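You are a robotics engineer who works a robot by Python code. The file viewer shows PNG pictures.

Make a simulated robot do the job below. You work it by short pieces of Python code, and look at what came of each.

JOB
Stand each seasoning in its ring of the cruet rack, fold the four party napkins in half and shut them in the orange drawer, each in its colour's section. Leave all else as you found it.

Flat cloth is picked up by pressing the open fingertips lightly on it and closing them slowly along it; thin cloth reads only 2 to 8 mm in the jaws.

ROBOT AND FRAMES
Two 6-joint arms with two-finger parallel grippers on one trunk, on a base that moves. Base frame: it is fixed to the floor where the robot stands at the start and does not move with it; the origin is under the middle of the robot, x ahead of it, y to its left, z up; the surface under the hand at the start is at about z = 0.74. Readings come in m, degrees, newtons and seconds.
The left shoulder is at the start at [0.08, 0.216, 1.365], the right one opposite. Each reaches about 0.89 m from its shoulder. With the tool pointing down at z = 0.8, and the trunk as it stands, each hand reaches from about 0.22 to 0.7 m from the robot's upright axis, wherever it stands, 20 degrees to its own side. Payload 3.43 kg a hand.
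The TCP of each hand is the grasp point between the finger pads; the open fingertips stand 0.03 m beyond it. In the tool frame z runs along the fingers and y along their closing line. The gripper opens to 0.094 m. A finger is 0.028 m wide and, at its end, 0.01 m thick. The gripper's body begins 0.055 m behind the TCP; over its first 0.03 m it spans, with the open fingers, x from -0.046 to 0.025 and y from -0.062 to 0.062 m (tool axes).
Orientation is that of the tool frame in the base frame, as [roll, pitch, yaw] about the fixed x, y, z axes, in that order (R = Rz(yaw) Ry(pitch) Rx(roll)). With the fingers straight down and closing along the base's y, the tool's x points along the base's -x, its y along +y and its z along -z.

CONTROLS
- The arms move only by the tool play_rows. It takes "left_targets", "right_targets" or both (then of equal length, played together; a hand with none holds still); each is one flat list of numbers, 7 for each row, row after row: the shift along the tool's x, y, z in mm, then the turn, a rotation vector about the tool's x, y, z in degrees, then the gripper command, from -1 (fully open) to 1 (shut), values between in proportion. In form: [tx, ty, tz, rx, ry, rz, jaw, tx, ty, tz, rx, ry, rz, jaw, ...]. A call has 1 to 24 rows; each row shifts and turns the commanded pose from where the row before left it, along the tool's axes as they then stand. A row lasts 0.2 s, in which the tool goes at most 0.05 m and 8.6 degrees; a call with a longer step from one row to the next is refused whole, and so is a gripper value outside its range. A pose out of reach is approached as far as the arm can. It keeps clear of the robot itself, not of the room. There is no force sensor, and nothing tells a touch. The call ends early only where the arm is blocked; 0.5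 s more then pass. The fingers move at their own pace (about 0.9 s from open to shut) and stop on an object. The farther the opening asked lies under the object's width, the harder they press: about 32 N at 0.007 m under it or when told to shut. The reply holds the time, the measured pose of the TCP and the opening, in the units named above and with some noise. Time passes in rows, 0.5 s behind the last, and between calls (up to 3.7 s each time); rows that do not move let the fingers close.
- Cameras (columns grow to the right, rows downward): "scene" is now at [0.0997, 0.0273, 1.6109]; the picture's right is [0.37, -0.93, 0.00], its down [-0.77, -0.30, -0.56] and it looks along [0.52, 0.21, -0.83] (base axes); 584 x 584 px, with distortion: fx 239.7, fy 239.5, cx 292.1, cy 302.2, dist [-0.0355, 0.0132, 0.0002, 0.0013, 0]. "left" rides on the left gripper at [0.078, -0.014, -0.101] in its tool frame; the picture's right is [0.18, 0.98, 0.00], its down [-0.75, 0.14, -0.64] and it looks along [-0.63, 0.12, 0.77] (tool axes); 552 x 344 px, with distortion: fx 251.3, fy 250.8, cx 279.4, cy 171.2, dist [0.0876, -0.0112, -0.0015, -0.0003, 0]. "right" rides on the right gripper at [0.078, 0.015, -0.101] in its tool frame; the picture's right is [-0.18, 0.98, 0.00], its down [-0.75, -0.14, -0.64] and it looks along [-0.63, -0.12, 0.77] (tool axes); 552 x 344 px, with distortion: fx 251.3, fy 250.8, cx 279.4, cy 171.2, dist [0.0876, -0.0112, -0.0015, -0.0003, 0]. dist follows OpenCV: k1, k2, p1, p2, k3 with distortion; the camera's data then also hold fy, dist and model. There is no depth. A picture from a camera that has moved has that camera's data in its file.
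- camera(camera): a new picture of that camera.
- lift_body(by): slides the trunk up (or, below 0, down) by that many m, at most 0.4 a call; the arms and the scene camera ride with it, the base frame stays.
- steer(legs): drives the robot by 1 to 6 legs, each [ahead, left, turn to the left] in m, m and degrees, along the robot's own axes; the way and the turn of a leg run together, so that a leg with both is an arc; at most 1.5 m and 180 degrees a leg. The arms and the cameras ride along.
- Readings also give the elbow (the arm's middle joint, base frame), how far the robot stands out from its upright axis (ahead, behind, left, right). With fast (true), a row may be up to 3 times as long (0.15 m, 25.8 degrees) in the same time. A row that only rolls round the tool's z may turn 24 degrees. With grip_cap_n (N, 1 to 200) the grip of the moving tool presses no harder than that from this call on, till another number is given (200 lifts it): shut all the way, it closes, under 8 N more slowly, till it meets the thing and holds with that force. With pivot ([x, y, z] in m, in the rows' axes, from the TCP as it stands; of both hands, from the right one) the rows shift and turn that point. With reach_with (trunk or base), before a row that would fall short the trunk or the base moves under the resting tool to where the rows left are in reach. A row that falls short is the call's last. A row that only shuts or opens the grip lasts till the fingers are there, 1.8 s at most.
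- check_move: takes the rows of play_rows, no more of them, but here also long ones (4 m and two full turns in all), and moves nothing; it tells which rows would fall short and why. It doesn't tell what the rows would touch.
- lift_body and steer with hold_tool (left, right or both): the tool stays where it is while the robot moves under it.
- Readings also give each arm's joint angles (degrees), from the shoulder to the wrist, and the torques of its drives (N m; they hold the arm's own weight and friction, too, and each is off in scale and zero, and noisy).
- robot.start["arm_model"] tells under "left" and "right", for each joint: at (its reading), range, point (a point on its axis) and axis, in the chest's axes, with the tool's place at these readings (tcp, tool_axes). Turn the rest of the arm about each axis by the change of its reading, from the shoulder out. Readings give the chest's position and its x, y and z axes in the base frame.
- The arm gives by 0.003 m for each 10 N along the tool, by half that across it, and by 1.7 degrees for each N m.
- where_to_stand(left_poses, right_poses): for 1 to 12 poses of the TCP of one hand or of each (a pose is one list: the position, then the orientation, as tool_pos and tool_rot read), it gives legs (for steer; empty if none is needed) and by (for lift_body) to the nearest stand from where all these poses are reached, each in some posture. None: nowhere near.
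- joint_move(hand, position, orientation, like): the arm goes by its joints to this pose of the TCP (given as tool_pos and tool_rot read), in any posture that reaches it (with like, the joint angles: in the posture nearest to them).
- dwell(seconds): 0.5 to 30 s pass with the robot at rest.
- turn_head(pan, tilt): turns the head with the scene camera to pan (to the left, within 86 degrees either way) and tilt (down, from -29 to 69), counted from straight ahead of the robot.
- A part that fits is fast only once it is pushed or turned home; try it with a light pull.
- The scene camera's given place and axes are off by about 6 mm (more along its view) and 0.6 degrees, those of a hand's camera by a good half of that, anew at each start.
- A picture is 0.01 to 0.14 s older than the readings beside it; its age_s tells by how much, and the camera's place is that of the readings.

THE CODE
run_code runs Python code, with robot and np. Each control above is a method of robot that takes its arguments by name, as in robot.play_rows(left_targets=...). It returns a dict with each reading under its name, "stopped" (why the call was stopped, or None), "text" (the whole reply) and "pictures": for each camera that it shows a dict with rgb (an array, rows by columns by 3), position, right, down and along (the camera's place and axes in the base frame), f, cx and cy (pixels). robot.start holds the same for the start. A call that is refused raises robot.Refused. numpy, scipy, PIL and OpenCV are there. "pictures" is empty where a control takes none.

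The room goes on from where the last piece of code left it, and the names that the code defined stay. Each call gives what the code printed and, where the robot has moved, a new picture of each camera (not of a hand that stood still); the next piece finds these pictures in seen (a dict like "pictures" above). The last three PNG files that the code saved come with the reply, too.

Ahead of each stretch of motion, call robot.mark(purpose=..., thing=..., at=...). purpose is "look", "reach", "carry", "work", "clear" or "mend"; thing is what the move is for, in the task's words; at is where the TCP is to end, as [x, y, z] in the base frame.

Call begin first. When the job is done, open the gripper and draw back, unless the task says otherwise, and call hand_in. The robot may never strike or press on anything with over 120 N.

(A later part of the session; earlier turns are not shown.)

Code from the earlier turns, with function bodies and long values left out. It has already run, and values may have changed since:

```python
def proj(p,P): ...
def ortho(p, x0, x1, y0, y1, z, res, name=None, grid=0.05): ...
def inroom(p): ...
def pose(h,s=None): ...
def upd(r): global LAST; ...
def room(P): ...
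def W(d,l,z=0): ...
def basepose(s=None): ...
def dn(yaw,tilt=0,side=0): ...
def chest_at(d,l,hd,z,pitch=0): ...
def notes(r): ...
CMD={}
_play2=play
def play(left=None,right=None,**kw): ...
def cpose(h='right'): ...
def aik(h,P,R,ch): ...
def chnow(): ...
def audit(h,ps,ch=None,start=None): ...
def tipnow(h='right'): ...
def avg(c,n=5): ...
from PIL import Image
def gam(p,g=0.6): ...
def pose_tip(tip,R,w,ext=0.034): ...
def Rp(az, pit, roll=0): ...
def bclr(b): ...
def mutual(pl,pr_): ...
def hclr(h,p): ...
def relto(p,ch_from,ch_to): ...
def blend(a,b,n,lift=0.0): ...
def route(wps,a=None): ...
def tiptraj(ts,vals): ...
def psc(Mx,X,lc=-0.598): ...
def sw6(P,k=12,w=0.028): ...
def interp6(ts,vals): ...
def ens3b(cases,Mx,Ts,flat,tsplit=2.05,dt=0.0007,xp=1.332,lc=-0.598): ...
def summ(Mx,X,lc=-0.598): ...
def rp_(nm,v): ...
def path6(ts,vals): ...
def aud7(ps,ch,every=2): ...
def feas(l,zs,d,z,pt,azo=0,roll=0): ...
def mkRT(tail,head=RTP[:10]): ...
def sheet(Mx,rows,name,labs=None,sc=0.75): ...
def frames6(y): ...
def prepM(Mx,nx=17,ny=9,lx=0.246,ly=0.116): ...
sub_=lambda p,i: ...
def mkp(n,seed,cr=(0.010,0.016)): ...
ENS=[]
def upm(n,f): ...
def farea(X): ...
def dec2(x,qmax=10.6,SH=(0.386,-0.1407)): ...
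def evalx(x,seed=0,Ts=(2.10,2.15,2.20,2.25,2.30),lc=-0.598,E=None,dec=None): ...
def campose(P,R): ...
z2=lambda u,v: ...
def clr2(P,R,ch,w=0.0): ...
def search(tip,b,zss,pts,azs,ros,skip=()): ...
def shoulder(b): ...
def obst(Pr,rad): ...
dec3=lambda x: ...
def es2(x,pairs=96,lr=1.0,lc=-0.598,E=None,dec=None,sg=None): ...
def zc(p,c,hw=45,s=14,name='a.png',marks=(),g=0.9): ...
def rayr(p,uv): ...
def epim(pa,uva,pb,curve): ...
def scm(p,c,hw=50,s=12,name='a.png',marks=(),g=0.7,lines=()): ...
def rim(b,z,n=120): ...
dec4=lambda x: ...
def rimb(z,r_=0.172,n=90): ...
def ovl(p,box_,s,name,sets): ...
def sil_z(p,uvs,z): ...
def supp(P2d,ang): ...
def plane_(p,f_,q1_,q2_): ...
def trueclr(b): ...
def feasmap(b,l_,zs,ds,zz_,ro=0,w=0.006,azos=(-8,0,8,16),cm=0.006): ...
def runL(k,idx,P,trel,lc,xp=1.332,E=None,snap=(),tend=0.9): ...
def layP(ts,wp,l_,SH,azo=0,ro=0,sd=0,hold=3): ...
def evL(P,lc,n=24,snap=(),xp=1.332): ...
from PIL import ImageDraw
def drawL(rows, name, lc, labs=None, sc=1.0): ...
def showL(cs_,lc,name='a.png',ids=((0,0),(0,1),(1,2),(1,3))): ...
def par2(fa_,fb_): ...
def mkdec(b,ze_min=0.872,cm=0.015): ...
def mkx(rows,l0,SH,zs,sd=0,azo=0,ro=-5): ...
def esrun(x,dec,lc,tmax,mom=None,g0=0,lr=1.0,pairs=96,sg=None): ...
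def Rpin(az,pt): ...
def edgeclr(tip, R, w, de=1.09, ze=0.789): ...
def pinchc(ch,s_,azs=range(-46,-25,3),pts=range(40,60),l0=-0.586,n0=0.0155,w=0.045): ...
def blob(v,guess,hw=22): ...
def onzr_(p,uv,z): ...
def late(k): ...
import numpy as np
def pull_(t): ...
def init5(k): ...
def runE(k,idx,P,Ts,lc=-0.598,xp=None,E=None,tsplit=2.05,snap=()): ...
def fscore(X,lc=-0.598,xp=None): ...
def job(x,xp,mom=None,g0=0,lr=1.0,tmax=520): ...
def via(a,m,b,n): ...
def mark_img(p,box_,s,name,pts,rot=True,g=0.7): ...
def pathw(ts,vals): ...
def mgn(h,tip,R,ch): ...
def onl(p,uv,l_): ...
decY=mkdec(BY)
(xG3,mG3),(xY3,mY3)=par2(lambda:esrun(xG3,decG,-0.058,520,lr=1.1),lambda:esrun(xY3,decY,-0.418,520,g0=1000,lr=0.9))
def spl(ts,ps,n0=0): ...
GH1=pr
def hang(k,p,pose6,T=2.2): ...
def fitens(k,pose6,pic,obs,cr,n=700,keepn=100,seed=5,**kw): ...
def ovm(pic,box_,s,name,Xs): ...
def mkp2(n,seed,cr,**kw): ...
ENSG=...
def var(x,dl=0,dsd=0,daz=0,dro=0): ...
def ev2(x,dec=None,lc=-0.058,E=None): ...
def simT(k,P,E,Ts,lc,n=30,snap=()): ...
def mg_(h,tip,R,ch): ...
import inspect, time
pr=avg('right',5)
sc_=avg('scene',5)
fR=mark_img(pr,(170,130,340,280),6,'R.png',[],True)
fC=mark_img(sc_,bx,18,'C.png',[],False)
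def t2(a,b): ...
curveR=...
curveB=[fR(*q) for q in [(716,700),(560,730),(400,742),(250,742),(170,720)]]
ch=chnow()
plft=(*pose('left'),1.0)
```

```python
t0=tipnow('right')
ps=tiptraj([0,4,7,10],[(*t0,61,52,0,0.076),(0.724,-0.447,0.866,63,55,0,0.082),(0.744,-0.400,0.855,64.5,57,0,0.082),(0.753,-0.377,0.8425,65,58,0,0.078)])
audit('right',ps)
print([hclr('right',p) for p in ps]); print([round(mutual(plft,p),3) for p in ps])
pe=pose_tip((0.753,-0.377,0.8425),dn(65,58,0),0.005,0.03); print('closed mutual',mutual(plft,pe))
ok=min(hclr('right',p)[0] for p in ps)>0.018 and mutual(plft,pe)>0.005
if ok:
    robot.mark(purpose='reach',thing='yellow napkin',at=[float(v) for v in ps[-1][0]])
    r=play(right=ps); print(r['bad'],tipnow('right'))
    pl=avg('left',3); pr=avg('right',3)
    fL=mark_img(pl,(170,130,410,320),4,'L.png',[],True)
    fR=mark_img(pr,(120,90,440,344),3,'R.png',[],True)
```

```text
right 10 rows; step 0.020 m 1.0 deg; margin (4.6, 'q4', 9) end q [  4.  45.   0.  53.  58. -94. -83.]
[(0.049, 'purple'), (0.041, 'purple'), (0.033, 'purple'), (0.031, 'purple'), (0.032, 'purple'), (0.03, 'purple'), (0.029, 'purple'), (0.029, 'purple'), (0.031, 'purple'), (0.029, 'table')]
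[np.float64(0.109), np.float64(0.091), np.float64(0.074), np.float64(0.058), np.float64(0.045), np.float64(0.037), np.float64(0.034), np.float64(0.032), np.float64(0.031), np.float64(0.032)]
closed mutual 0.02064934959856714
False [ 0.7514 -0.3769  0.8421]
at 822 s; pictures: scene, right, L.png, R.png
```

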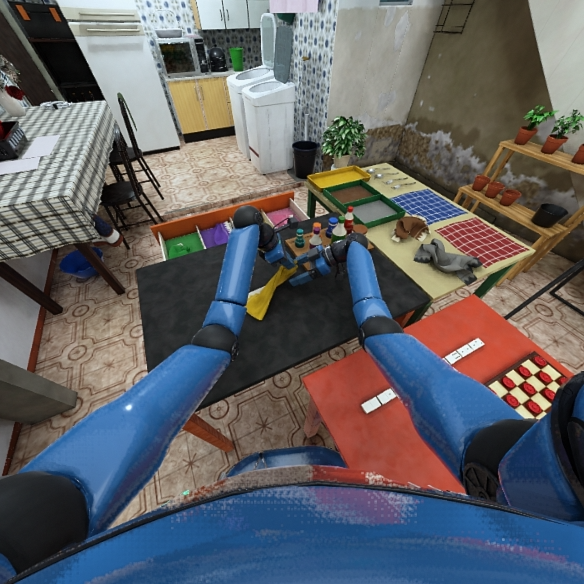

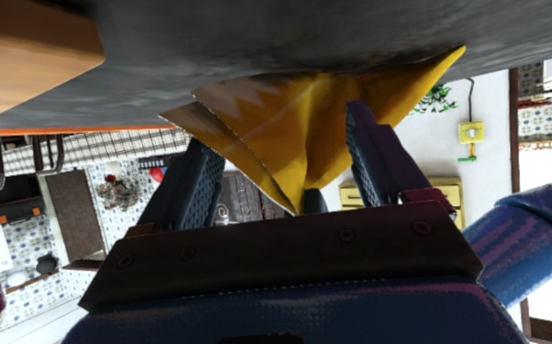

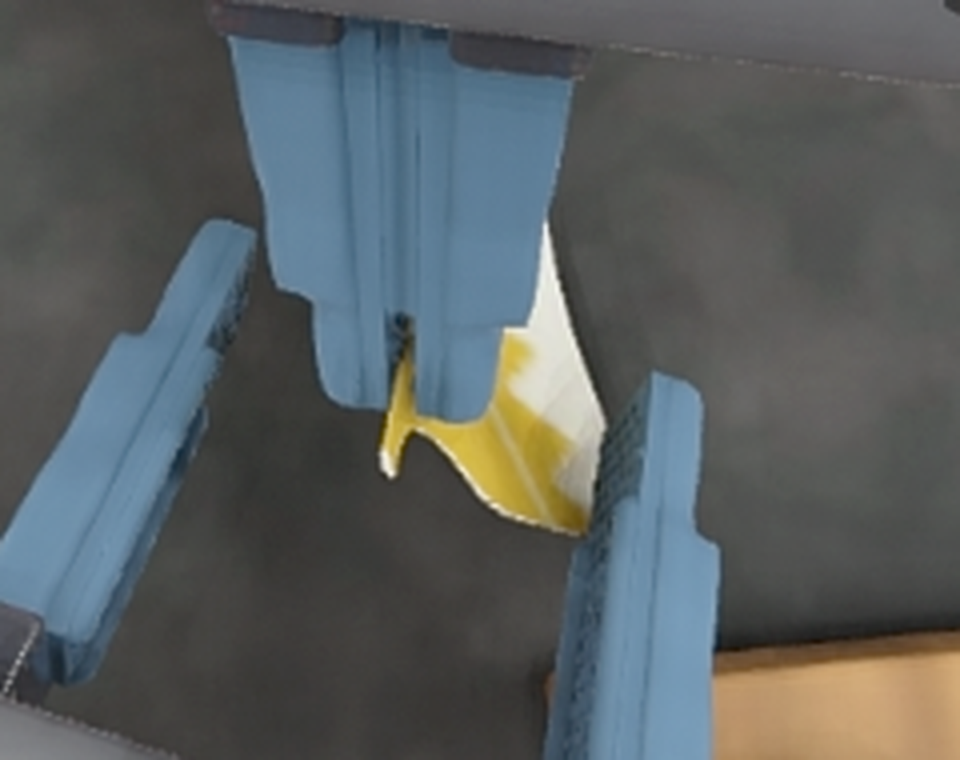

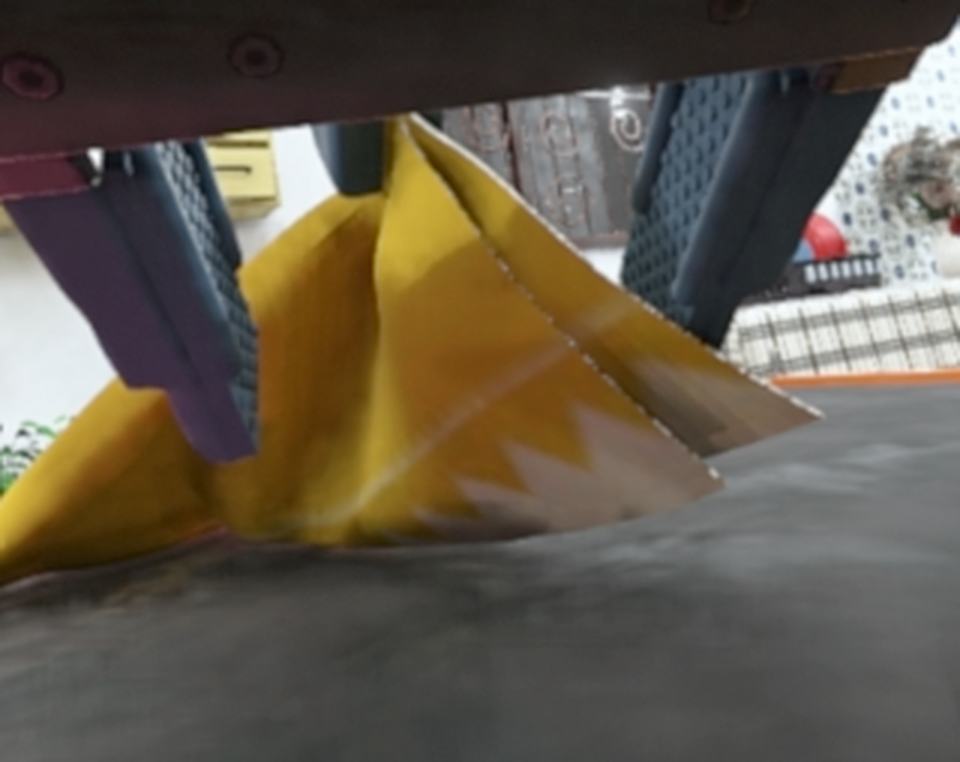

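```python
R=dn(65,58,0); tip=(0.753,-0.377,0.8425)
ps=[pose_tip(tip,R,w,0.03) for w in (0.064,0.05,0.038,0.027,0.018,0.012,0,0,0)]
robot.mark(purpose='reach',thing='yellow napkin',at=[float(v) for v in ps[-1][0]])
r=play(right=ps,grip_cap_n=22); print(r['bad'],tipnow('right')); print(r['text'][:700])
pl=avg('left',3); pr=avg('right',3)
fL=mark_img(pl,(170,130,410,320),4,'L.png',[],True)
fR=mark_img(pr,(120,90,440,344),3,'R.png',[],True)
```

```text
False [ 0.7511 -0.3767  0.842 ]
t: 827.5
left_tool_pos: [0.8266, 0.0772, 0.913]
left_tool_rot: [-170.8, -29.5, -78.5]
left_gripper_width: 0.0024
left_joint angles: [-16.0, 47.6, 0.0, 70.4, 25.0, -98.0, 117.6]
left_joint torques: [-0.2, 23.33, -0.38, 7.19, 0.5, 0.48, -0.07]
left_elbow: [0.4759, 0.1976, 0.9753]
right_tool_pos: [0.8404, 0.0401, 0.8579]
right_tool_rot: [179.8, 58.0, -84.1]
right_gripper_width: 0.0064
right_joint angles: [4.1, 44.7, 0.0, 53.5, 58.4, -94.3, -82.9]
right_joint torques: [-0.11, 23.04, -0.52, 6.12, 1.0, 0.23, -0.01]
right_elbow: [0.5417, -0.1671, 0.9604]
right joints allow a turn about the tool's z of: [250.0, -90.0]
trunk travel left (down, up): [-0.52, 0.32]
robot x, y, heading: [0.1462, 0.0006,
at 828 s; pictures: scene, right, L.png, R.png
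```

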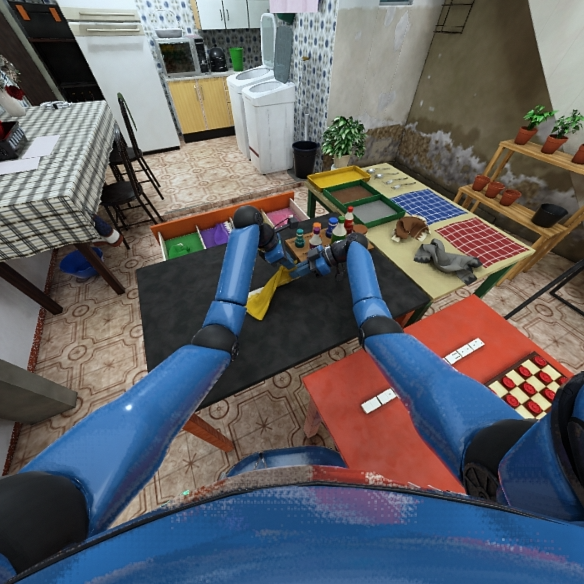

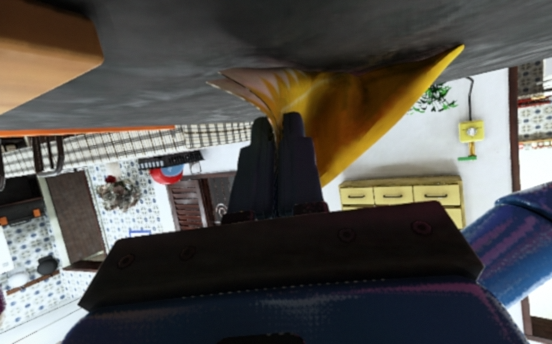

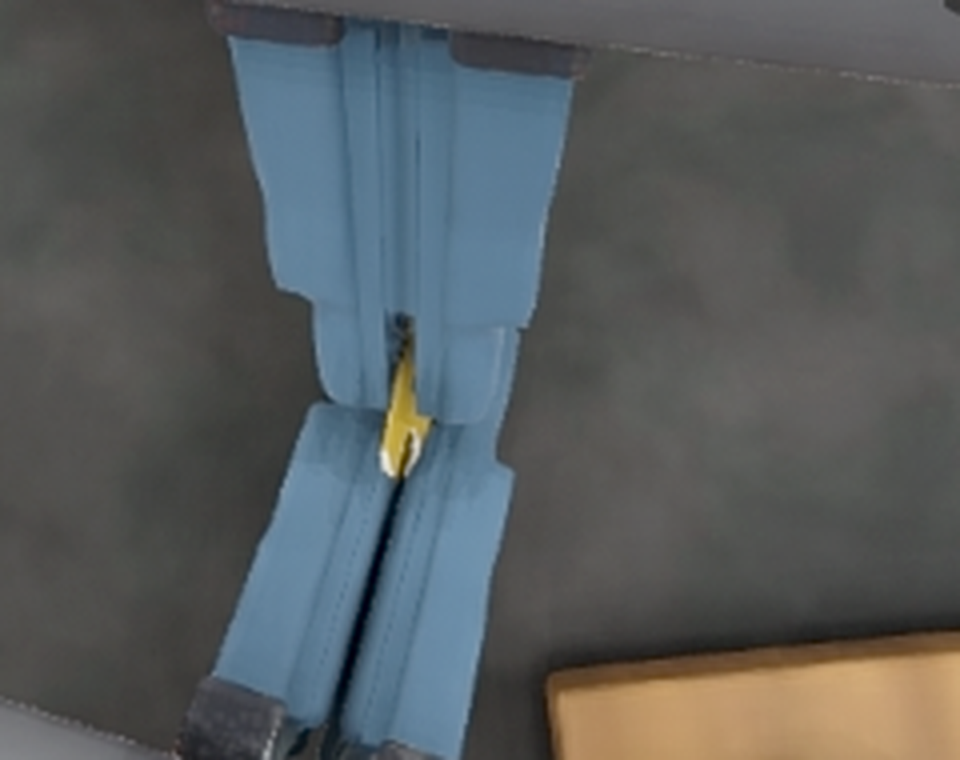

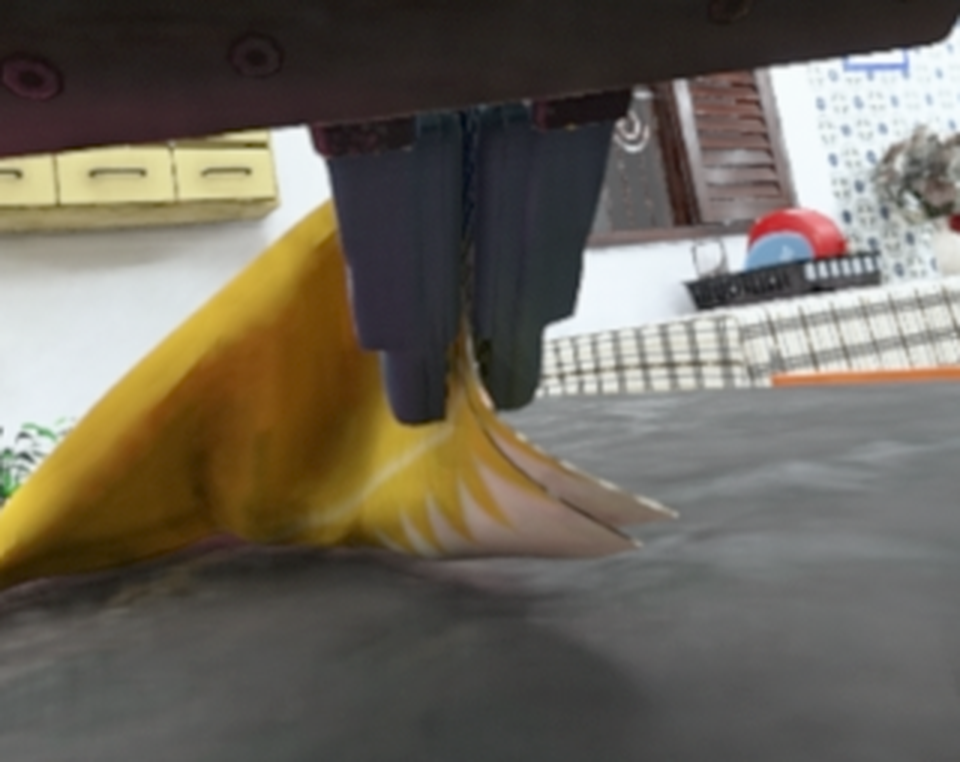

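```python
ch=chnow()
stands=[(0.1255,-0.075,-20.7),(0.10,-0.015,-8),(0.115,0.025,16),(0.194,-0.0225,38.3)]
for tip in [(0.74,-0.29,1.12),(0.78,-0.32,1.12),(0.80,-0.35,1.12)]:
  for R,nm in [(Rp(-15,34,-18),'a'),(Rp(-15,43,-20),'b'),(Rp(0,45,-15),'c')]:
    print(tip,nm,[mgn('right',tip,R,chest_at(*b,1.19)) for b in stands])
for tip,R in [((0.745,-0.345,0.925),dn(82,44,-18)),((0.745,-0.345,0.925),dn(72,44,-18)),((0.745,-0.30,1.045),dn(86,26,-42)),((0.745,-0.30,1.045),dn(78,26,-36))]:
    print(tip,mgn('right',tip,R,ch),np.round(R[:,2],2))
```

```text
(0.74, -0.29, 1.12) a ['  9.9 q6', '  6.6 q6', ' -6.6 q6', '-28.5 q6']
(0.74, -0.29, 1.12) b ['  1.3 q6', ' -2.3 q6', '-16.0 q6', '-38.1 q6']
(0.74, -0.29, 1.12) c [' -0.6 q6', ' -4.1 q6', '-16.7 q6', '-31.7 q6']
(0.78, -0.32, 1.12) a [' 15.5 q6', ' 12.6 q6', '  0.5 q6', '-18.5 q6']
(0.78, -0.32, 1.12) b ['  7.2 q6', '  4.1 q6', ' -8.6 q6', '-28.3 q6']
(0.78, -0.32, 1.12) c ['  5.6 q6', '  2.4 q6', ' -9.7 q6', '-25.3 q6']
(0.8, -0.35, 1.12) a [' 18.6 q6', ' 16.1 q6', '  4.7 q6', '-12.8 q6']
(0.8, -0.35, 1.12) b [' 10.5 q6', '  7.8 q6', ' -4.3 q6', '-22.5 q6']
(0.8, -0.35, 1.12) c ['  9.0 q6', '  6.2 q6', ' -5.5 q6', '-20.8 q6']
(0.745, -0.345, 0.925)   9.7 q6 [-0.07  0.73 -0.68]
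(0.745, -0.345, 0.925)  13.4 q6 [ 0.06  0.73 -0.68]
(0.745, -0.3, 1.045)   9.7 q6 [ 0.34  0.66 -0.67]
(0.745, -0.3, 1.045)   5.8 q6 [ 0.36  0.59 -0.73]
at 828 s; pictures: none, as the robot has not moved
```

```python
for zs in (1.19,):
  for tip in [(0.84,-0.35,1.10),(0.87,-0.36,1.10),(0.90,-0.37,1.10),(0.92,-0.37,1.11)]:
    for R,nm in [(Rp(-18,30,-20),'30'),(Rp(-18,36,-20),'36'),(Rp(-18,42,-20),'42')]:
        print(zs,tip,nm,[mgn('right',tip,R,chest_at(*b,zs)) for b in stands])
lg=route(stands[1:]); print(np.round(lg,3)); print([round(bclr(b),3) for b in stands])
```

```text
1.19 (0.84, -0.35, 1.1) 30 [' 30.3 q6', ' 28.0 q6', ' 17.0 q6', '  0.4 q6']
1.19 (0.84, -0.35, 1.1) 36 [' 24.4 q6', ' 21.9 q6', ' 10.3 q6', ' -7.1 q6']
1.19 (0.84, -0.35, 1.1) 42 [' 19.3 q6', ' 16.6 q6', '  4.4 q6', '-13.7 q6']
1.19 (0.87, -0.36, 1.1) 30 [' 34.9 q6', ' 32.6 q6', ' 21.3 q6', '  4.8 q6']
1.19 (0.87, -0.36, 1.1) 36 [' 29.4 q6', ' 26.8 q6', ' 14.8 q6', ' -2.5 q6']
1.19 (0.87, -0.36, 1.1) 42 [' 24.6 q6', ' 21.7 q6', '  9.0 q6', ' -9.0 q6']
1.19 (0.9, -0.37, 1.1) 30 [' 27.3 q4', ' 33.8 q4', ' 25.6 q6', '  9.0 q6']
1.19 (0.9, -0.37, 1.1) 36 [' 22.7 q4', ' 29.4 q4', ' 19.3 q6', '  1.9 q6']
1.19 (0.9, -0.37, 1.1) 42 [' 16.7 q4', ' 23.9 q4', ' 13.8 q6', ' -4.4 q6']
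1.19 (0.92, -0.37, 1.11) 30 [' 20.4 q4', ' 27.5 q4', ' 27.3 q6', ' 10.0 q6']
1.19 (0.92, -0.37, 1.11) 36 [' 15.0 q4', ' 22.6 q4', ' 21.2 q6', '  3.2 q6']
1.19 (0.92, -0.37, 1.11) 42 ['  8.0 q4', ' 16.4 q4', ' 15.9 q6', ' -2.9 q6']
{'legN': 0.071, 'legN2': 0.103, 'red': 0.03, 'legN3': 0.047, 'red2': 0.04, 'red3': 0.067} nut centre 0.845
[[-0.04   0.052 12.7  ]
 [ 0.018  0.039 24.   ]
 [ 0.049 -0.079 22.3  ]]
[np.float64(0.05), np.float64(0.07), np.float64(0.069), np.float64(0.031)]
at 828 s; pictures: none, as the robot has not moved
```

```python
cl=cpose('left'); cr=cpose('right'); tl=room(cl[0]+0.03*cl[1][:,2])
w=0.03
L0=pose_tip(tuple(tl),dn(75,-30,-8),w,0.03)
Ls=[L0]*3+spl([0,4,9,17],[L0,pose_tip((0.752,-0.352,0.94),dn(75,-28,-10),w,0.03),pose_tip((0.745,-0.22,0.995),dn(68,-18,-22),w,0.03),pose_tip((0.70,0.0,0.985),Rp(-2,52,40),w,0.03)])
R0=pose_tip((0.753,-0.377,0.8425),dn(65,58,0),0,0.03)
Rs=[R0]*8+spl([0,5,11,20],[R0,pose_tip((0.75,-0.347,0.925),dn(74,44,-18),0,0.03),pose_tip((0.772,-0.312,1.045),dn(82,26,-42),0,0.03),pose_tip((0.89,-0.355,1.11),Rp(-18,31,-20),0,0.03)])
n=max(len(Ls),len(Rs)); Ls=Ls+[Ls[-1]]*(n-len(Ls)); Rs=Rs+[Rs[-1]]*(n-len(Rs))
audit('left',Ls); audit('right',Rs)
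print([round(float(mutual(a,b)),3) for a,b in zip(Ls,Rs)])
print([hclr('right',p)[0] for p in Rs]); print([hclr('left',p)[0] for p in Ls]); print(n)
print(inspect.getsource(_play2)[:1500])
```

```text
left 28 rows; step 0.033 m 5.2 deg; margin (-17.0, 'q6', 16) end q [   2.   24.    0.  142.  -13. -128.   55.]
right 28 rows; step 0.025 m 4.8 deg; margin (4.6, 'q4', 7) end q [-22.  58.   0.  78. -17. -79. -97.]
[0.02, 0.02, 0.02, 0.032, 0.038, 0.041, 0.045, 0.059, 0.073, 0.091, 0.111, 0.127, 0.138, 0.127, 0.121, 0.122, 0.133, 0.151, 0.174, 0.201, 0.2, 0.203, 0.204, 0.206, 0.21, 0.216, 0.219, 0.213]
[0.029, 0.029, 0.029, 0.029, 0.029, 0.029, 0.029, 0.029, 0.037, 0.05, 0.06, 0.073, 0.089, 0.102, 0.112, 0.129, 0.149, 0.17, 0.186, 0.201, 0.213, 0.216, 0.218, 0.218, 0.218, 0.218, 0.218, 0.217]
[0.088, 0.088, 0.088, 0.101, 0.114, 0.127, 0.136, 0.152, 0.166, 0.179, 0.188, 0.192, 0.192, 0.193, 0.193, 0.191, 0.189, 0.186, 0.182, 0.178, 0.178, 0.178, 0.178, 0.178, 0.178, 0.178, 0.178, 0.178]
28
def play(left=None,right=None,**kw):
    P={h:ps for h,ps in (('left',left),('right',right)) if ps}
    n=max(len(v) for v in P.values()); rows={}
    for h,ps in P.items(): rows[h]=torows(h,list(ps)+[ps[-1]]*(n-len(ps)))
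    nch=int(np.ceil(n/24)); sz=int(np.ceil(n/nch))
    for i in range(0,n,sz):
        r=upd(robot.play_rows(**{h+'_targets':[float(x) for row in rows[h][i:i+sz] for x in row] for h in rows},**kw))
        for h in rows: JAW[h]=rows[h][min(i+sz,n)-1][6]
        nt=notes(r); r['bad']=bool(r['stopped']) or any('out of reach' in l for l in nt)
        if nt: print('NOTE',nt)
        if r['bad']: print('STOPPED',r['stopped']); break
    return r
at 828 s; pictures: none, as the robot has not moved
```

```python
Ls=[L0]*3+spl([0,4,9,17],[L0,pose_tip((0.752,-0.352,0.94),dn(75,-28,-10),w,0.03),pose_tip((0.755,-0.22,0.99),dn(68,-20,-26),w,0.03),pose_tip((0.75,0.0,0.975),Rp(-4,42,40),w,0.03)])
Ls=Ls+[Ls[-1]]*(n-len(Ls))
q=audit('left',Ls); mg=min(aik('left',p[0],p[1],chnow())[1].min() for p in Ls)
mu=min(mutual(a,b) for a,b in zip(Ls[3:],Rs[3:])); print(mg,mu)
pB=relto(Ls[-1],chest_at(*basepose(),1.19),chest_at(*stands[-1],1.128)); print('left tip at BY',room(pB[0]+0.03*pB[1][:,2]))
if mg>3 and mu>0.02:
    robot.mark(purpose='carry',thing='yellow napkin',at=[float(v) for v in Rs[-1][0]])
    r=play(left=Ls,right=Rs); print(r['bad'],tipnow('right'),tipnow('left'),r['right_gripper_width'])
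    pl=avg('left',3); pr=avg('right',3); sc_=avg('scene',3)
    v=np.array(proj(sc_,W(0.89,-0.355,1.0))).ravel(); bx=(int(v[0]-70),int(v[1]-70),int(v[0]+70),int(v[1]+70))
    fC=mark_img(sc_,bx,6,'C.png',[],False)
    fR=mark_img(pr,(0,0,552,344),2,'R.png',[],True)
```

```text
left 28 rows; step 0.033 m 6.0 deg; margin (-7.4, 'q6', 14) end q [   5.   18.    0.  138.  -10. -108.   55.]
-7.3819457134637645 0.03264644092312271
left tip at BY [0.4514 0.5514 0.913 ]
at 828 s; pictures: none, as the robot has not moved
```

```python
best=None
for mid in [((0.765,-0.22,0.975),dn(70,-24,-28)),((0.77,-0.22,0.97),dn(70,-22,-34)),((0.78,-0.22,0.97),dn(68,-20,-36))]:
  for end in [((0.78,0.0,0.96),Rp(-6,38,40)),((0.79,-0.01,0.96),Rp(-10,40,40))]:
    L_=[L0]*3+spl([0,4,9,17],[L0,pose_tip((0.753,-0.352,0.938),dn(75,-29,-13),w,0.03),pose_tip(*mid,w,0.03),pose_tip(*end,w,0.03)]); L_=L_+[L_[-1]]*(n-len(L_))
    ch=chnow(); m=[aik('left',p[0],p[1],ch)[1].min() for p in L_]; print(mid[0],end[0],round(min(m),1),np.argmin(m))
    if best is None or min(m)>best[0]: best=(min(m),L_)
Ls=best[1]; audit('left',Ls); mu=min(mutual(a,b) for a,b in zip(Ls[3:],Rs[3:])); print(best[0],mu)
if best[0]>2 and mu>0.02:
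    robot.mark(purpose='carry',thing='yellow napkin',at=[float(v) for v in Rs[-1][0]])
    r=play(left=Ls,right=Rs); print(r['bad'],tipnow('right'),tipnow('left'),r['right_gripper_width'])
    pl=avg('left',3); pr=avg('right',3); sc_=avg('scene',3)
    v=np.array(proj(sc_,W(0.89,-0.355,1.0))).ravel(); bx=(int(v[0]-70),int(v[1]-70),int(v[0]+70),int(v[1]+70))
    fC=mark_img(sc_,bx,6,'C.png',[],False)
    fR=mark_img(pr,(0,0,552,344),2,'R.png',[],True)
```

```text
(0.765, -0.22, 0.975) (0.78, 0.0, 0.96) -0.6 14
(0.765, -0.22, 0.975) (0.79, -0.01, 0.96) -0.5 14
(0.77, -0.22, 0.97) (0.78, 0.0, 0.96) 4.2 14
(0.77, -0.22, 0.97) (0.79, -0.01, 0.96) 4.2 14
(0.78, -0.22, 0.97) (0.78, 0.0, 0.96) 6.2 14
(0.78, -0.22, 0.97) (0.79, -0.01, 0.96) 6.1 14
left 28 rows; step 0.033 m 5.9 deg; margin (6.2, 'q6', 14) end q [  7.  16.   0. 133.  -6. -97.  54.]
6.18897567572165 0.03306695997020735
False [ 0.8901 -0.3539  1.1086] [ 0.7814 -0.0006  0.9573] 0.0063
at 835 s; pictures: scene, right, left, C.png, R.png
```

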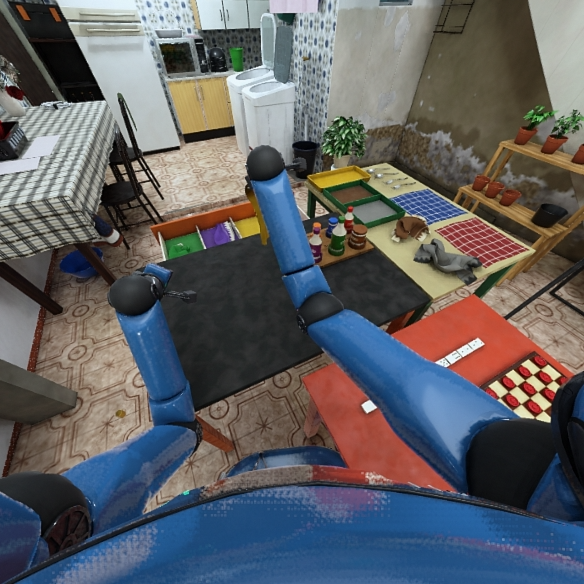

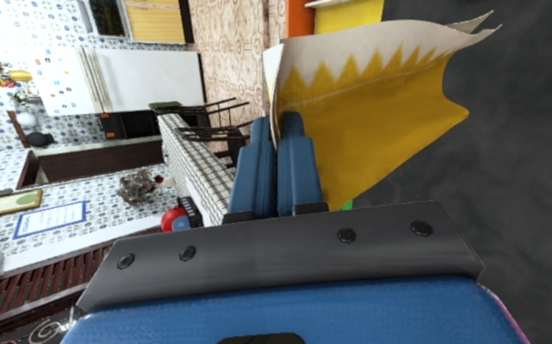

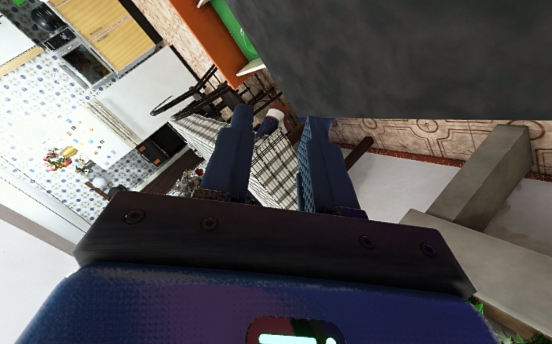

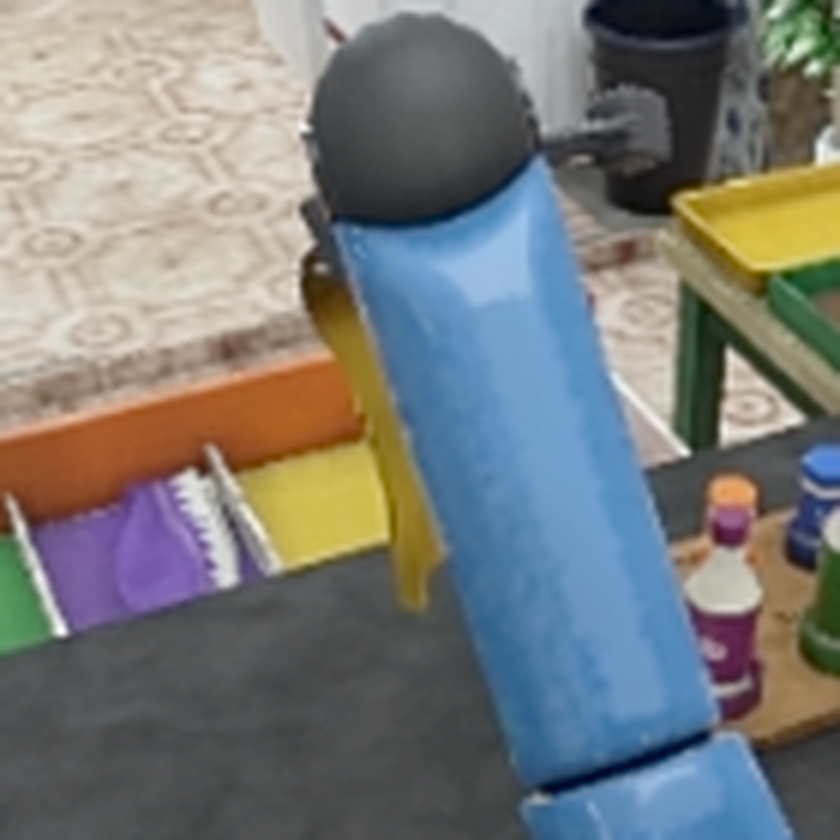

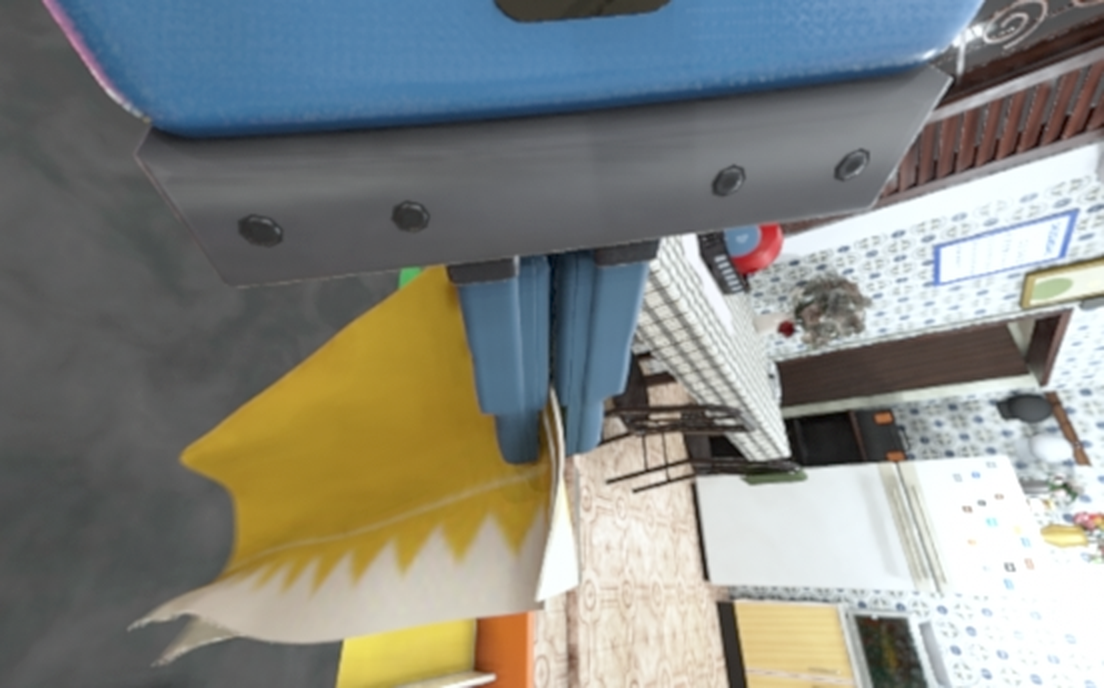

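```python
YH1=(pr,np.array([*tipnow('right'),-18,31,-20]),sc_)
lg=route(stands[1:])
robot.mark(purpose='carry',thing='yellow napkin',at=[float(v) for v in pose('right')[0]])
r=robot.steer(legs=lg,hold_tool='right'); CMD.clear(); upd(r); print(r['stopped'],notes(r)); print(basepose(),bclr(basepose()),tipnow('right'),tipnow('left'),r['right_gripper_width'])
print(r['text'][-900:])
```

```text
{'legN': 0.071, 'legN2': 0.103, 'red': 0.03, 'legN3': 0.047, 'red2': 0.04, 'red3': 0.067} nut centre 0.845
None []
[ 0.1919 -0.0224 37.8   ] 0.029995424866065323 [ 0.891  -0.3553  1.1086] [0.4705 0.5775 0.958 ] 0.0063
t: 844.7
left_tool_pos: [0.1021, 0.7141, 0.9765]
left_tool_rot: [-135.7, 30.4, -33.4]
left_gripper_width: 0.0304
left_joint angles: [6.7, 16.0, 0.0, 133.0, -6.5, -97.3, 54.1]
left_joint torques: [-0.19, 13.03, -0.42, 5.31, -0.07, 0.99, -0.03]
left_elbow: [0.0391, 0.3636, 0.8509]
right_tool_pos: [0.9214, 0.1501, 1.1241]
right_tool_rot: [-122.6, -17.0, -66.2]
right_gripper_width: 0.0063
right_joint angles: [63.9, 37.7, 0.0, 132.0, 7.3, -110.7, -111.5]
right_joint torques: [-0.33, 17.44, -0.57, 2.78, 0.08, 1.27, -0.03]
right_elbow: [0.6554, 0.102, 0.927]
trunk travel left (down, up): [-0.52, 0.32]
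robot x, y, heading: [0.1759, 0.0799, 68.9]
stands out: [0.606, 0.386, 0.38, 0.704]
chest position: [0.1771, 0.0807, 1.1888]
chest axes: [[0.3561, 0.9344, -0.0004], [-0.9344, 0.3561, 0.0004], [0.0005, 0.0002, 1.0]]
head pan, tilt: [-5.0, 52.1]
at 845 s; pictures: scene, left
```

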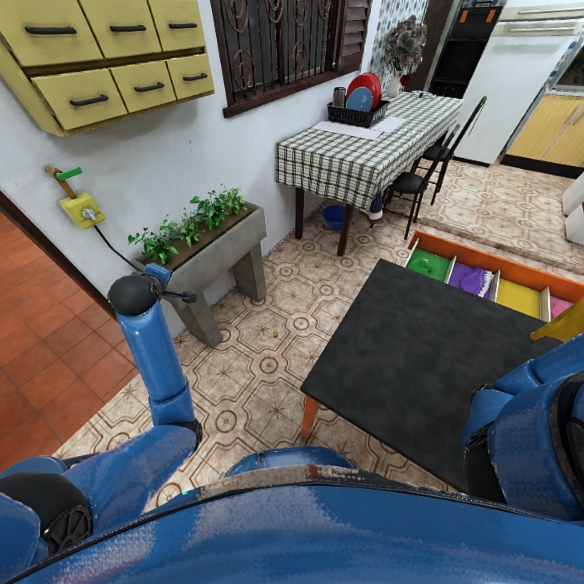

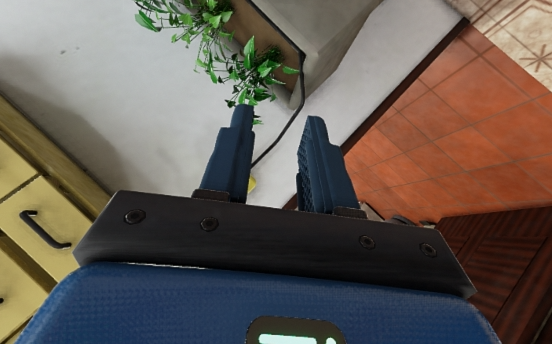

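```python
pr=avg('right',5); fR=mark_img(pr,(0,0,552,344),2,'R.png',[],True)
t0=time.time()
po6=np.array([*tipnow('right'),-18,31,-20]); print(po6)
obsY=[((16,8),fR(180,459),1.0),((16,0),fR(140,647),1.0),((0,0),fR(557,592),0.5)]
fa,fb=par2(lambda:fitens(0,po6,pr,obsY,(0.009,0.028),n=500,keepn=70),lambda:fitens(1,po6,pr,obsY,(0.009,0.028),n=500,keepn=70))
print(time.time()-t0)
def showfit(E,pic,name,box=(0,100,400,344),s=2.5,m=4):
    im=Image.fromarray(gam(pic,0.7)['rgb']).rotate(180).crop(box).resize((int((box[2]-box[0])*s),int((box[3]-box[1])*s)),Image.LANCZOS); d_=ImageDraw.Draw(im)
    for k,col in ((0,'red'),(1,'blue')):
        X=E[k][1]
        for j in range(m):
            G=X[:,:,j].reshape(17,9,3); ed=np.vstack([G[0,::-1],G[:,0],G[-1],G[::-1,-1]]); U=np.array(proj(pic,np.array([W(*q) for q in ed]))).reshape(-1,2); U=(np.array([551,343])-U-box[:2]+0.5)*s
            d_.line([tuple(u) for u in U],fill=col,width=1)
    im.save(name)
showfit((fa,fb),pr,'F.png')
```

```text
[  0.891   -0.3553   1.1086 -18.      31.     -20.    ]
err px [18.5 30.9 33.6] {'c': [0.0183, 0.0242, 0.0275], 'ga': [-28.8357, -21.1548, -9.4451], 'gx': [0.0244, 0.0284, 0.0364], 'gy': [0.0445, 0.0471, 0.0542]}

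| err px [20.7 30.5 33.9] {'c': [0.0197, 0.0259, 0.0273], 'ga': [-21.3907, -13.5833, -8.0786], 'gx': [0.023, 0.0271, 0.0351], 'gy': [0.0449, 0.0495, 0.0569]}

21.7007098197937
at 845 s; pictures: R.png, F.png
```

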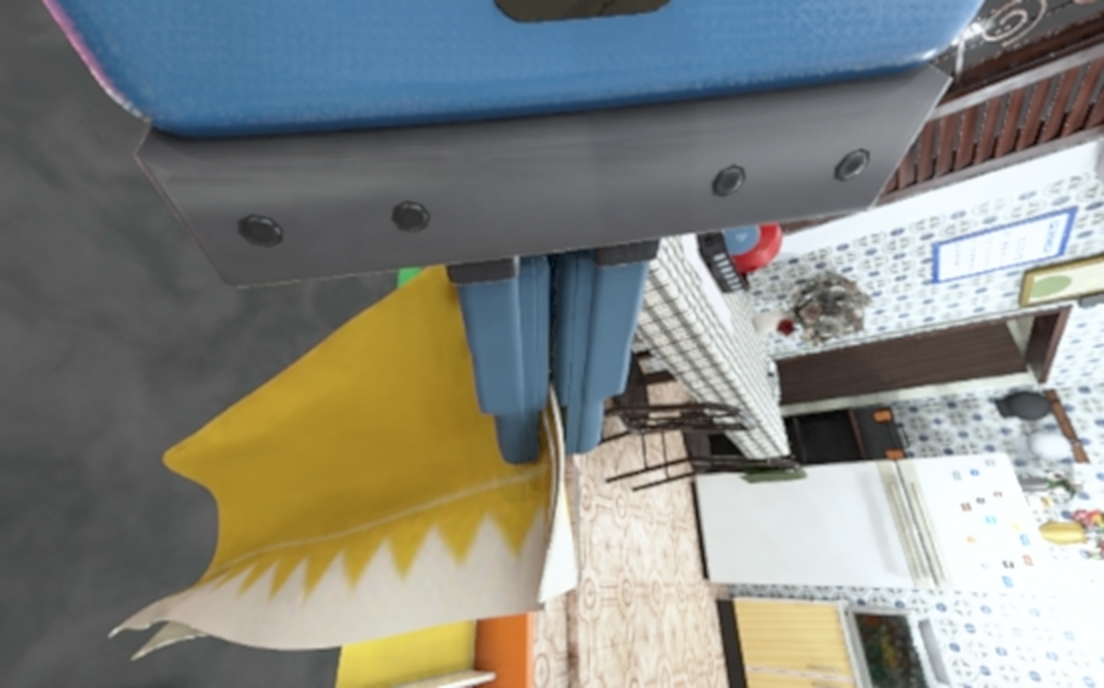

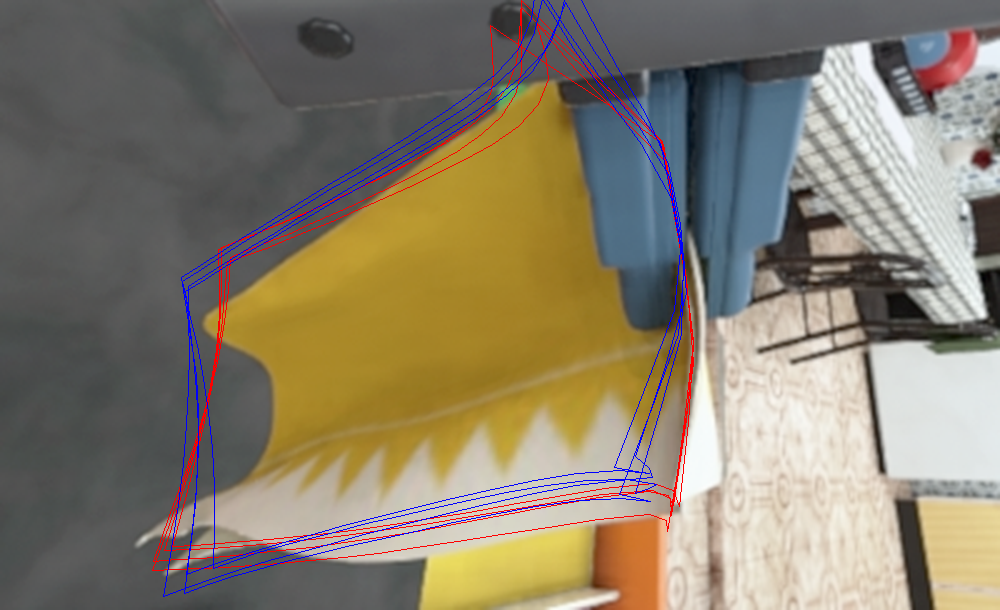

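```python
P=decY(xY3,qmax=10.35)[0]; print(np.round(P,3)); print(xY3[42:47])
s0=sw6(P,0)[0]; c0=cpose('right')
ps=blend((c0[0],c0[1],1.0),s0,9,0.0); audit('right',ps); print([hclr('right',p)[0] for p in ps])
ch=chnow(); mg=min(aik('right',p[0],p[1],ch)[1].min() for p in ps); print(mg)
if mg>2:
    robot.mark(purpose='carry',thing='yellow napkin',at=[float(v) for v in s0[0]])
    r=play(right=ps); print(r['bad'],tipnow('right'))
    zs=r['chest position'][2] if 'chest position' in r else None; print(zs,[k for k in r if 'chest' in k])
```

```text
[[  1.061  -0.418   1.125 -22.16   42.903 -20.407]
 [  1.095  -0.419   1.152 -21.196  36.989 -20.407]
 [  1.134  -0.419   1.171 -20.185  31.963 -20.407]
 [  1.121  -0.419   1.194 -20.527  29.57  -20.407]
 [  1.078  -0.419   1.177 -21.654  33.851 -20.407]
 [  1.075  -0.419   1.222 -21.747  33.027 -20.407]
 [  1.122  -0.419   1.195 -20.493  32.325 -20.407]
 [  1.105  -0.419   1.173 -20.922  33.761 -20.407]
 [  1.066  -0.419   1.116 -22.001  42.589 -20.407]
 [  1.082  -0.419   1.134 -21.556  45.938 -20.407]
 [  1.121  -0.419   1.078 -20.508  46.774 -20.407]
 [  1.143  -0.419   1.164 -19.976  29.752 -20.407]
 [  1.126  -0.419   1.05  -20.381  42.255 -20.407]
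 [  1.099  -0.419   1.003 -21.084  51.738 -20.407]]
[ -0.41893843  -0.57236375   0.22568065 -20.40655596   1.12795105]
right 9 rows; step 0.026 m 1.7 deg; margin (5.0, 'q6', 0) end q [  60.   62.    0.   82.    0.  -97. -111.]
[0.213, 0.212, 0.212, 0.215, 0.221, 0.229, 0.238, 0.246, 0.253]
5.040830127554784
False [ 1.0598 -0.417   1.1265]
1.1888 ['chest position', 'chest axes']
at 847 s; pictures: scene, right
```

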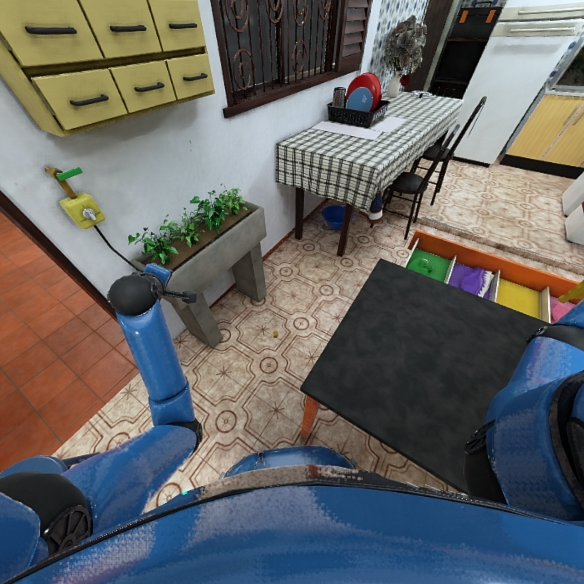

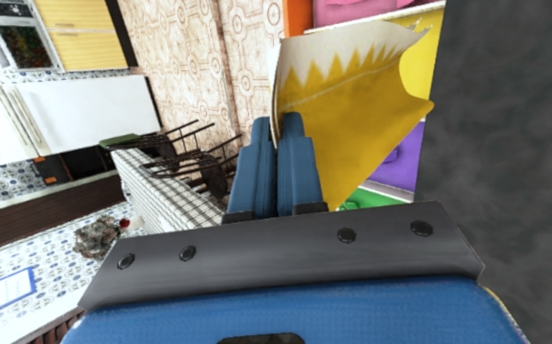

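```python
robot.mark(purpose='look',thing='yellow napkin',at=[float(v) for v in pose('right')[0]])
r=upd(robot.turn_head(pan=-52,tilt=42))
r=upd(robot.dwell(seconds=1.5))
pr=avg('right',5); sc_=avg('scene',5)
fR=mark_img(pr,(60,120,360,344),3.5,'R.png',[],True)
v=np.array(proj(sc_,W(1.08,-0.418,1.0))).ravel(); bx=(int(v[0]-55),int(v[1]-55),int(v[0]+55),int(v[1]+55))
fC=mark_img(sc_,bx,8,'C.png',[],False); print(r['t'])
```

```text
850.5
at 851 s; pictures: scene, R.png, C.png
```

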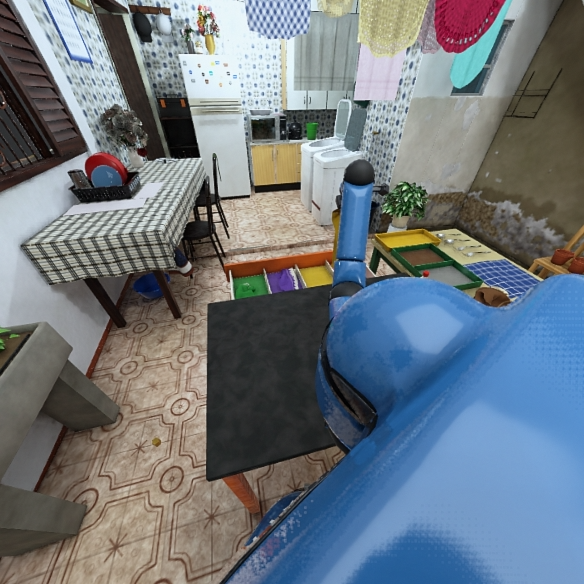

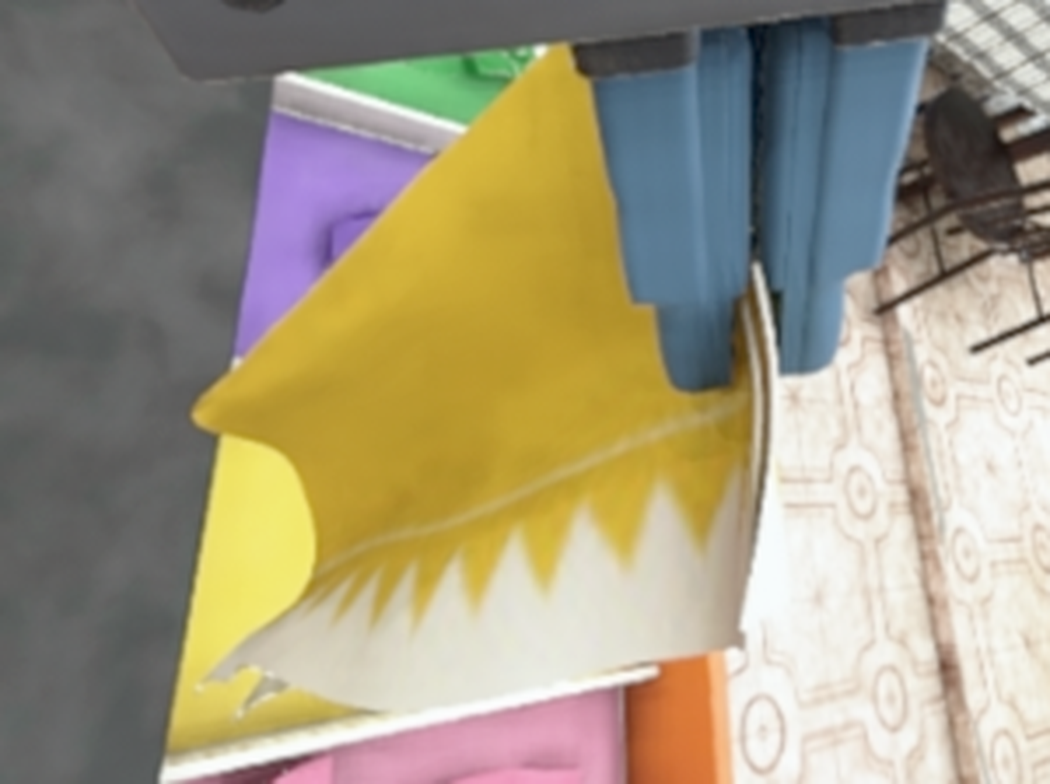

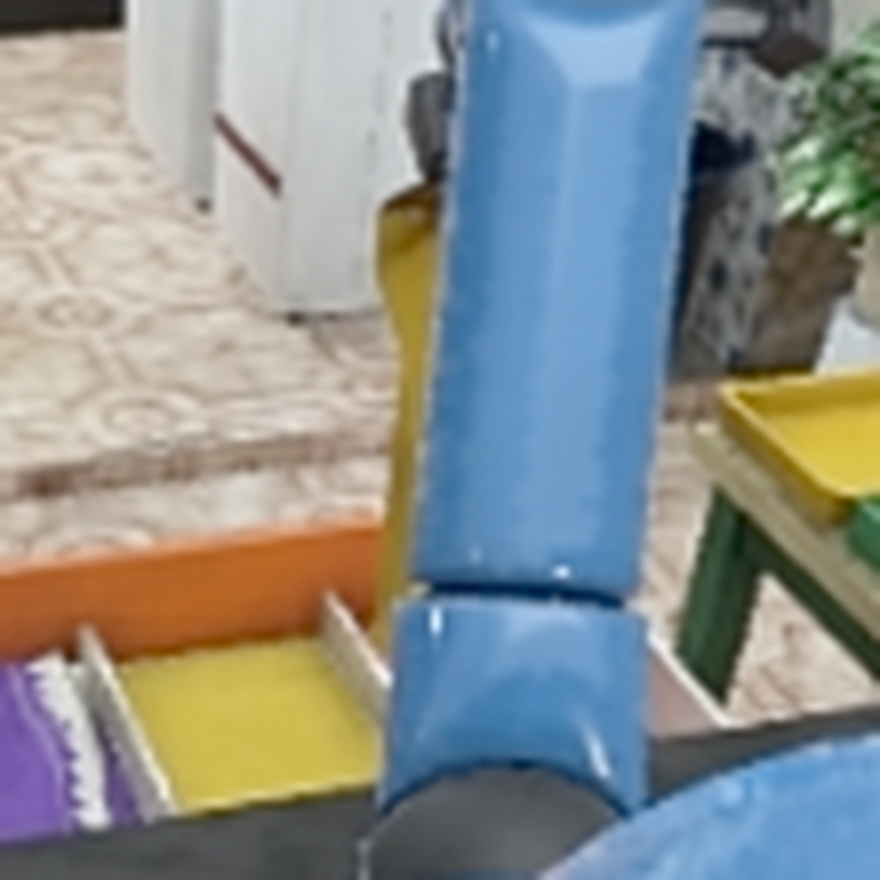

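```python
YH2=(pr,np.array([*tipnow('right'),*P[0,3:]]),sc_)
for k,v in list(globals().items()):
    if isinstance(v,dict) and 'rgb' in v and v['rgb'].shape[0]==344:
        q=room(np.array(v['position']))
        if q[2]>1.05 and q[0]>0.7: print(k,np.round(q,3))
    elif isinstance(v,(tuple,list)) and 0<len(v)<8:
        for i,u in enumerate(v):
            if isinstance(u,dict) and 'rgb' in u and u['rgb'].shape[0]==344:
                q=room(np.array(u['position']))
                if q[2]>1.05 and q[0]>0.7: print(k,i,np.round(q,3))
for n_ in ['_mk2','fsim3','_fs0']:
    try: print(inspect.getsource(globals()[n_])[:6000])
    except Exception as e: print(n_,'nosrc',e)
```

```text
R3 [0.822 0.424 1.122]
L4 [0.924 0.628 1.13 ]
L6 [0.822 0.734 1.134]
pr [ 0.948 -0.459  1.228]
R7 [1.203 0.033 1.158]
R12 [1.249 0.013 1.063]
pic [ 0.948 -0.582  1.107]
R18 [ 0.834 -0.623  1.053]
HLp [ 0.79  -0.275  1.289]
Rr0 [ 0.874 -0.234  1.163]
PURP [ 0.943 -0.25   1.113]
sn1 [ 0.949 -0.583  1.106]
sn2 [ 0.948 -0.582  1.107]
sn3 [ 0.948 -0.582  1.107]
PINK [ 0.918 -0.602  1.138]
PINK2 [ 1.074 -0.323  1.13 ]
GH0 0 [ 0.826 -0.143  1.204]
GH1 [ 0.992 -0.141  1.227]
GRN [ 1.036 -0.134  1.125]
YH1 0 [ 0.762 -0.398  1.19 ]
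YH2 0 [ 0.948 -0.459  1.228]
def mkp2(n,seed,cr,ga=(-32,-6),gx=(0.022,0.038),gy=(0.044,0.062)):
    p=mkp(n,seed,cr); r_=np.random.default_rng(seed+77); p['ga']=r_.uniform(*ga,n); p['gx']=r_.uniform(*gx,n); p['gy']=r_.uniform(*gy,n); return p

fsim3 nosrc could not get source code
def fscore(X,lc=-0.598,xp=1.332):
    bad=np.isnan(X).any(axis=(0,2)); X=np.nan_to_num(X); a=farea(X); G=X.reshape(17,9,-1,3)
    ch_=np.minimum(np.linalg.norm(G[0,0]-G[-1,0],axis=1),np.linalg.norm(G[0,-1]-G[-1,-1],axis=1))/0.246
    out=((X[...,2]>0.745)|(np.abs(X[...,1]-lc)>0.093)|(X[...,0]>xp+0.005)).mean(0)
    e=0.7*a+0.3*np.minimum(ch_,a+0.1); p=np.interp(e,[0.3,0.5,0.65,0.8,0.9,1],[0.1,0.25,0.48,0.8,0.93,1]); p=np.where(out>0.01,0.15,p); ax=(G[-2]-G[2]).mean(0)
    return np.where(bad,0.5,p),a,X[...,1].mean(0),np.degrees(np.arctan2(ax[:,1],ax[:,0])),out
at 851 s; pictures: none, as the robot has not moved
```

```python
_=mark_img(GH1,(60,120,360,344),3,'G.png',[],True)
po6=YH2[1]; print(po6)
obsY=[((16,8),fR(192,415),1.0),((16,0),fR(215,700),1.0),((0,0),fR(742,645),0.4),((16,4),fR(315,555),1.0)]
t0=time.time()
kw=dict(ga=(-35,5),gx=(0.018,0.036),gy=(0.040,0.064))
fa,fb=par2(lambda:fitens(0,po6,pr,obsY,(0.010,0.028),n=2500,keepn=60,**kw),lambda:fitens(1,po6,pr,obsY,(0.010,0.028),n=2500,keepn=60,**kw))
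print(time.time()-t0); showfit((fa,fb),pr,'F.png',box=(60,120,360,344),s=3.5)
```

```text
[  1.06        -0.417        1.1261     -22.16008233  42.90330633 -20.40655596]
err px [17.  20.2 21.4] {'c': [0.016, 0.0207, 0.026], 'ga': [-26.5362, -20.9113, -16.555], 'gx': [0.0201, 0.0248, 0.0322], 'gy': [0.0409, 0.0437, 0.0477]}

| err px [16.2 18.1 19.2] {'c': [0.0174, 0.0227, 0.0274], 'ga': [-21.91, -17.0444, -13.1139], 'gx': [0.019, 0.0239, 0.0292], 'gy': [0.0424, 0.0441, 0.0471]}

115.0978627204895
at 851 s; pictures: G.png, F.png
```

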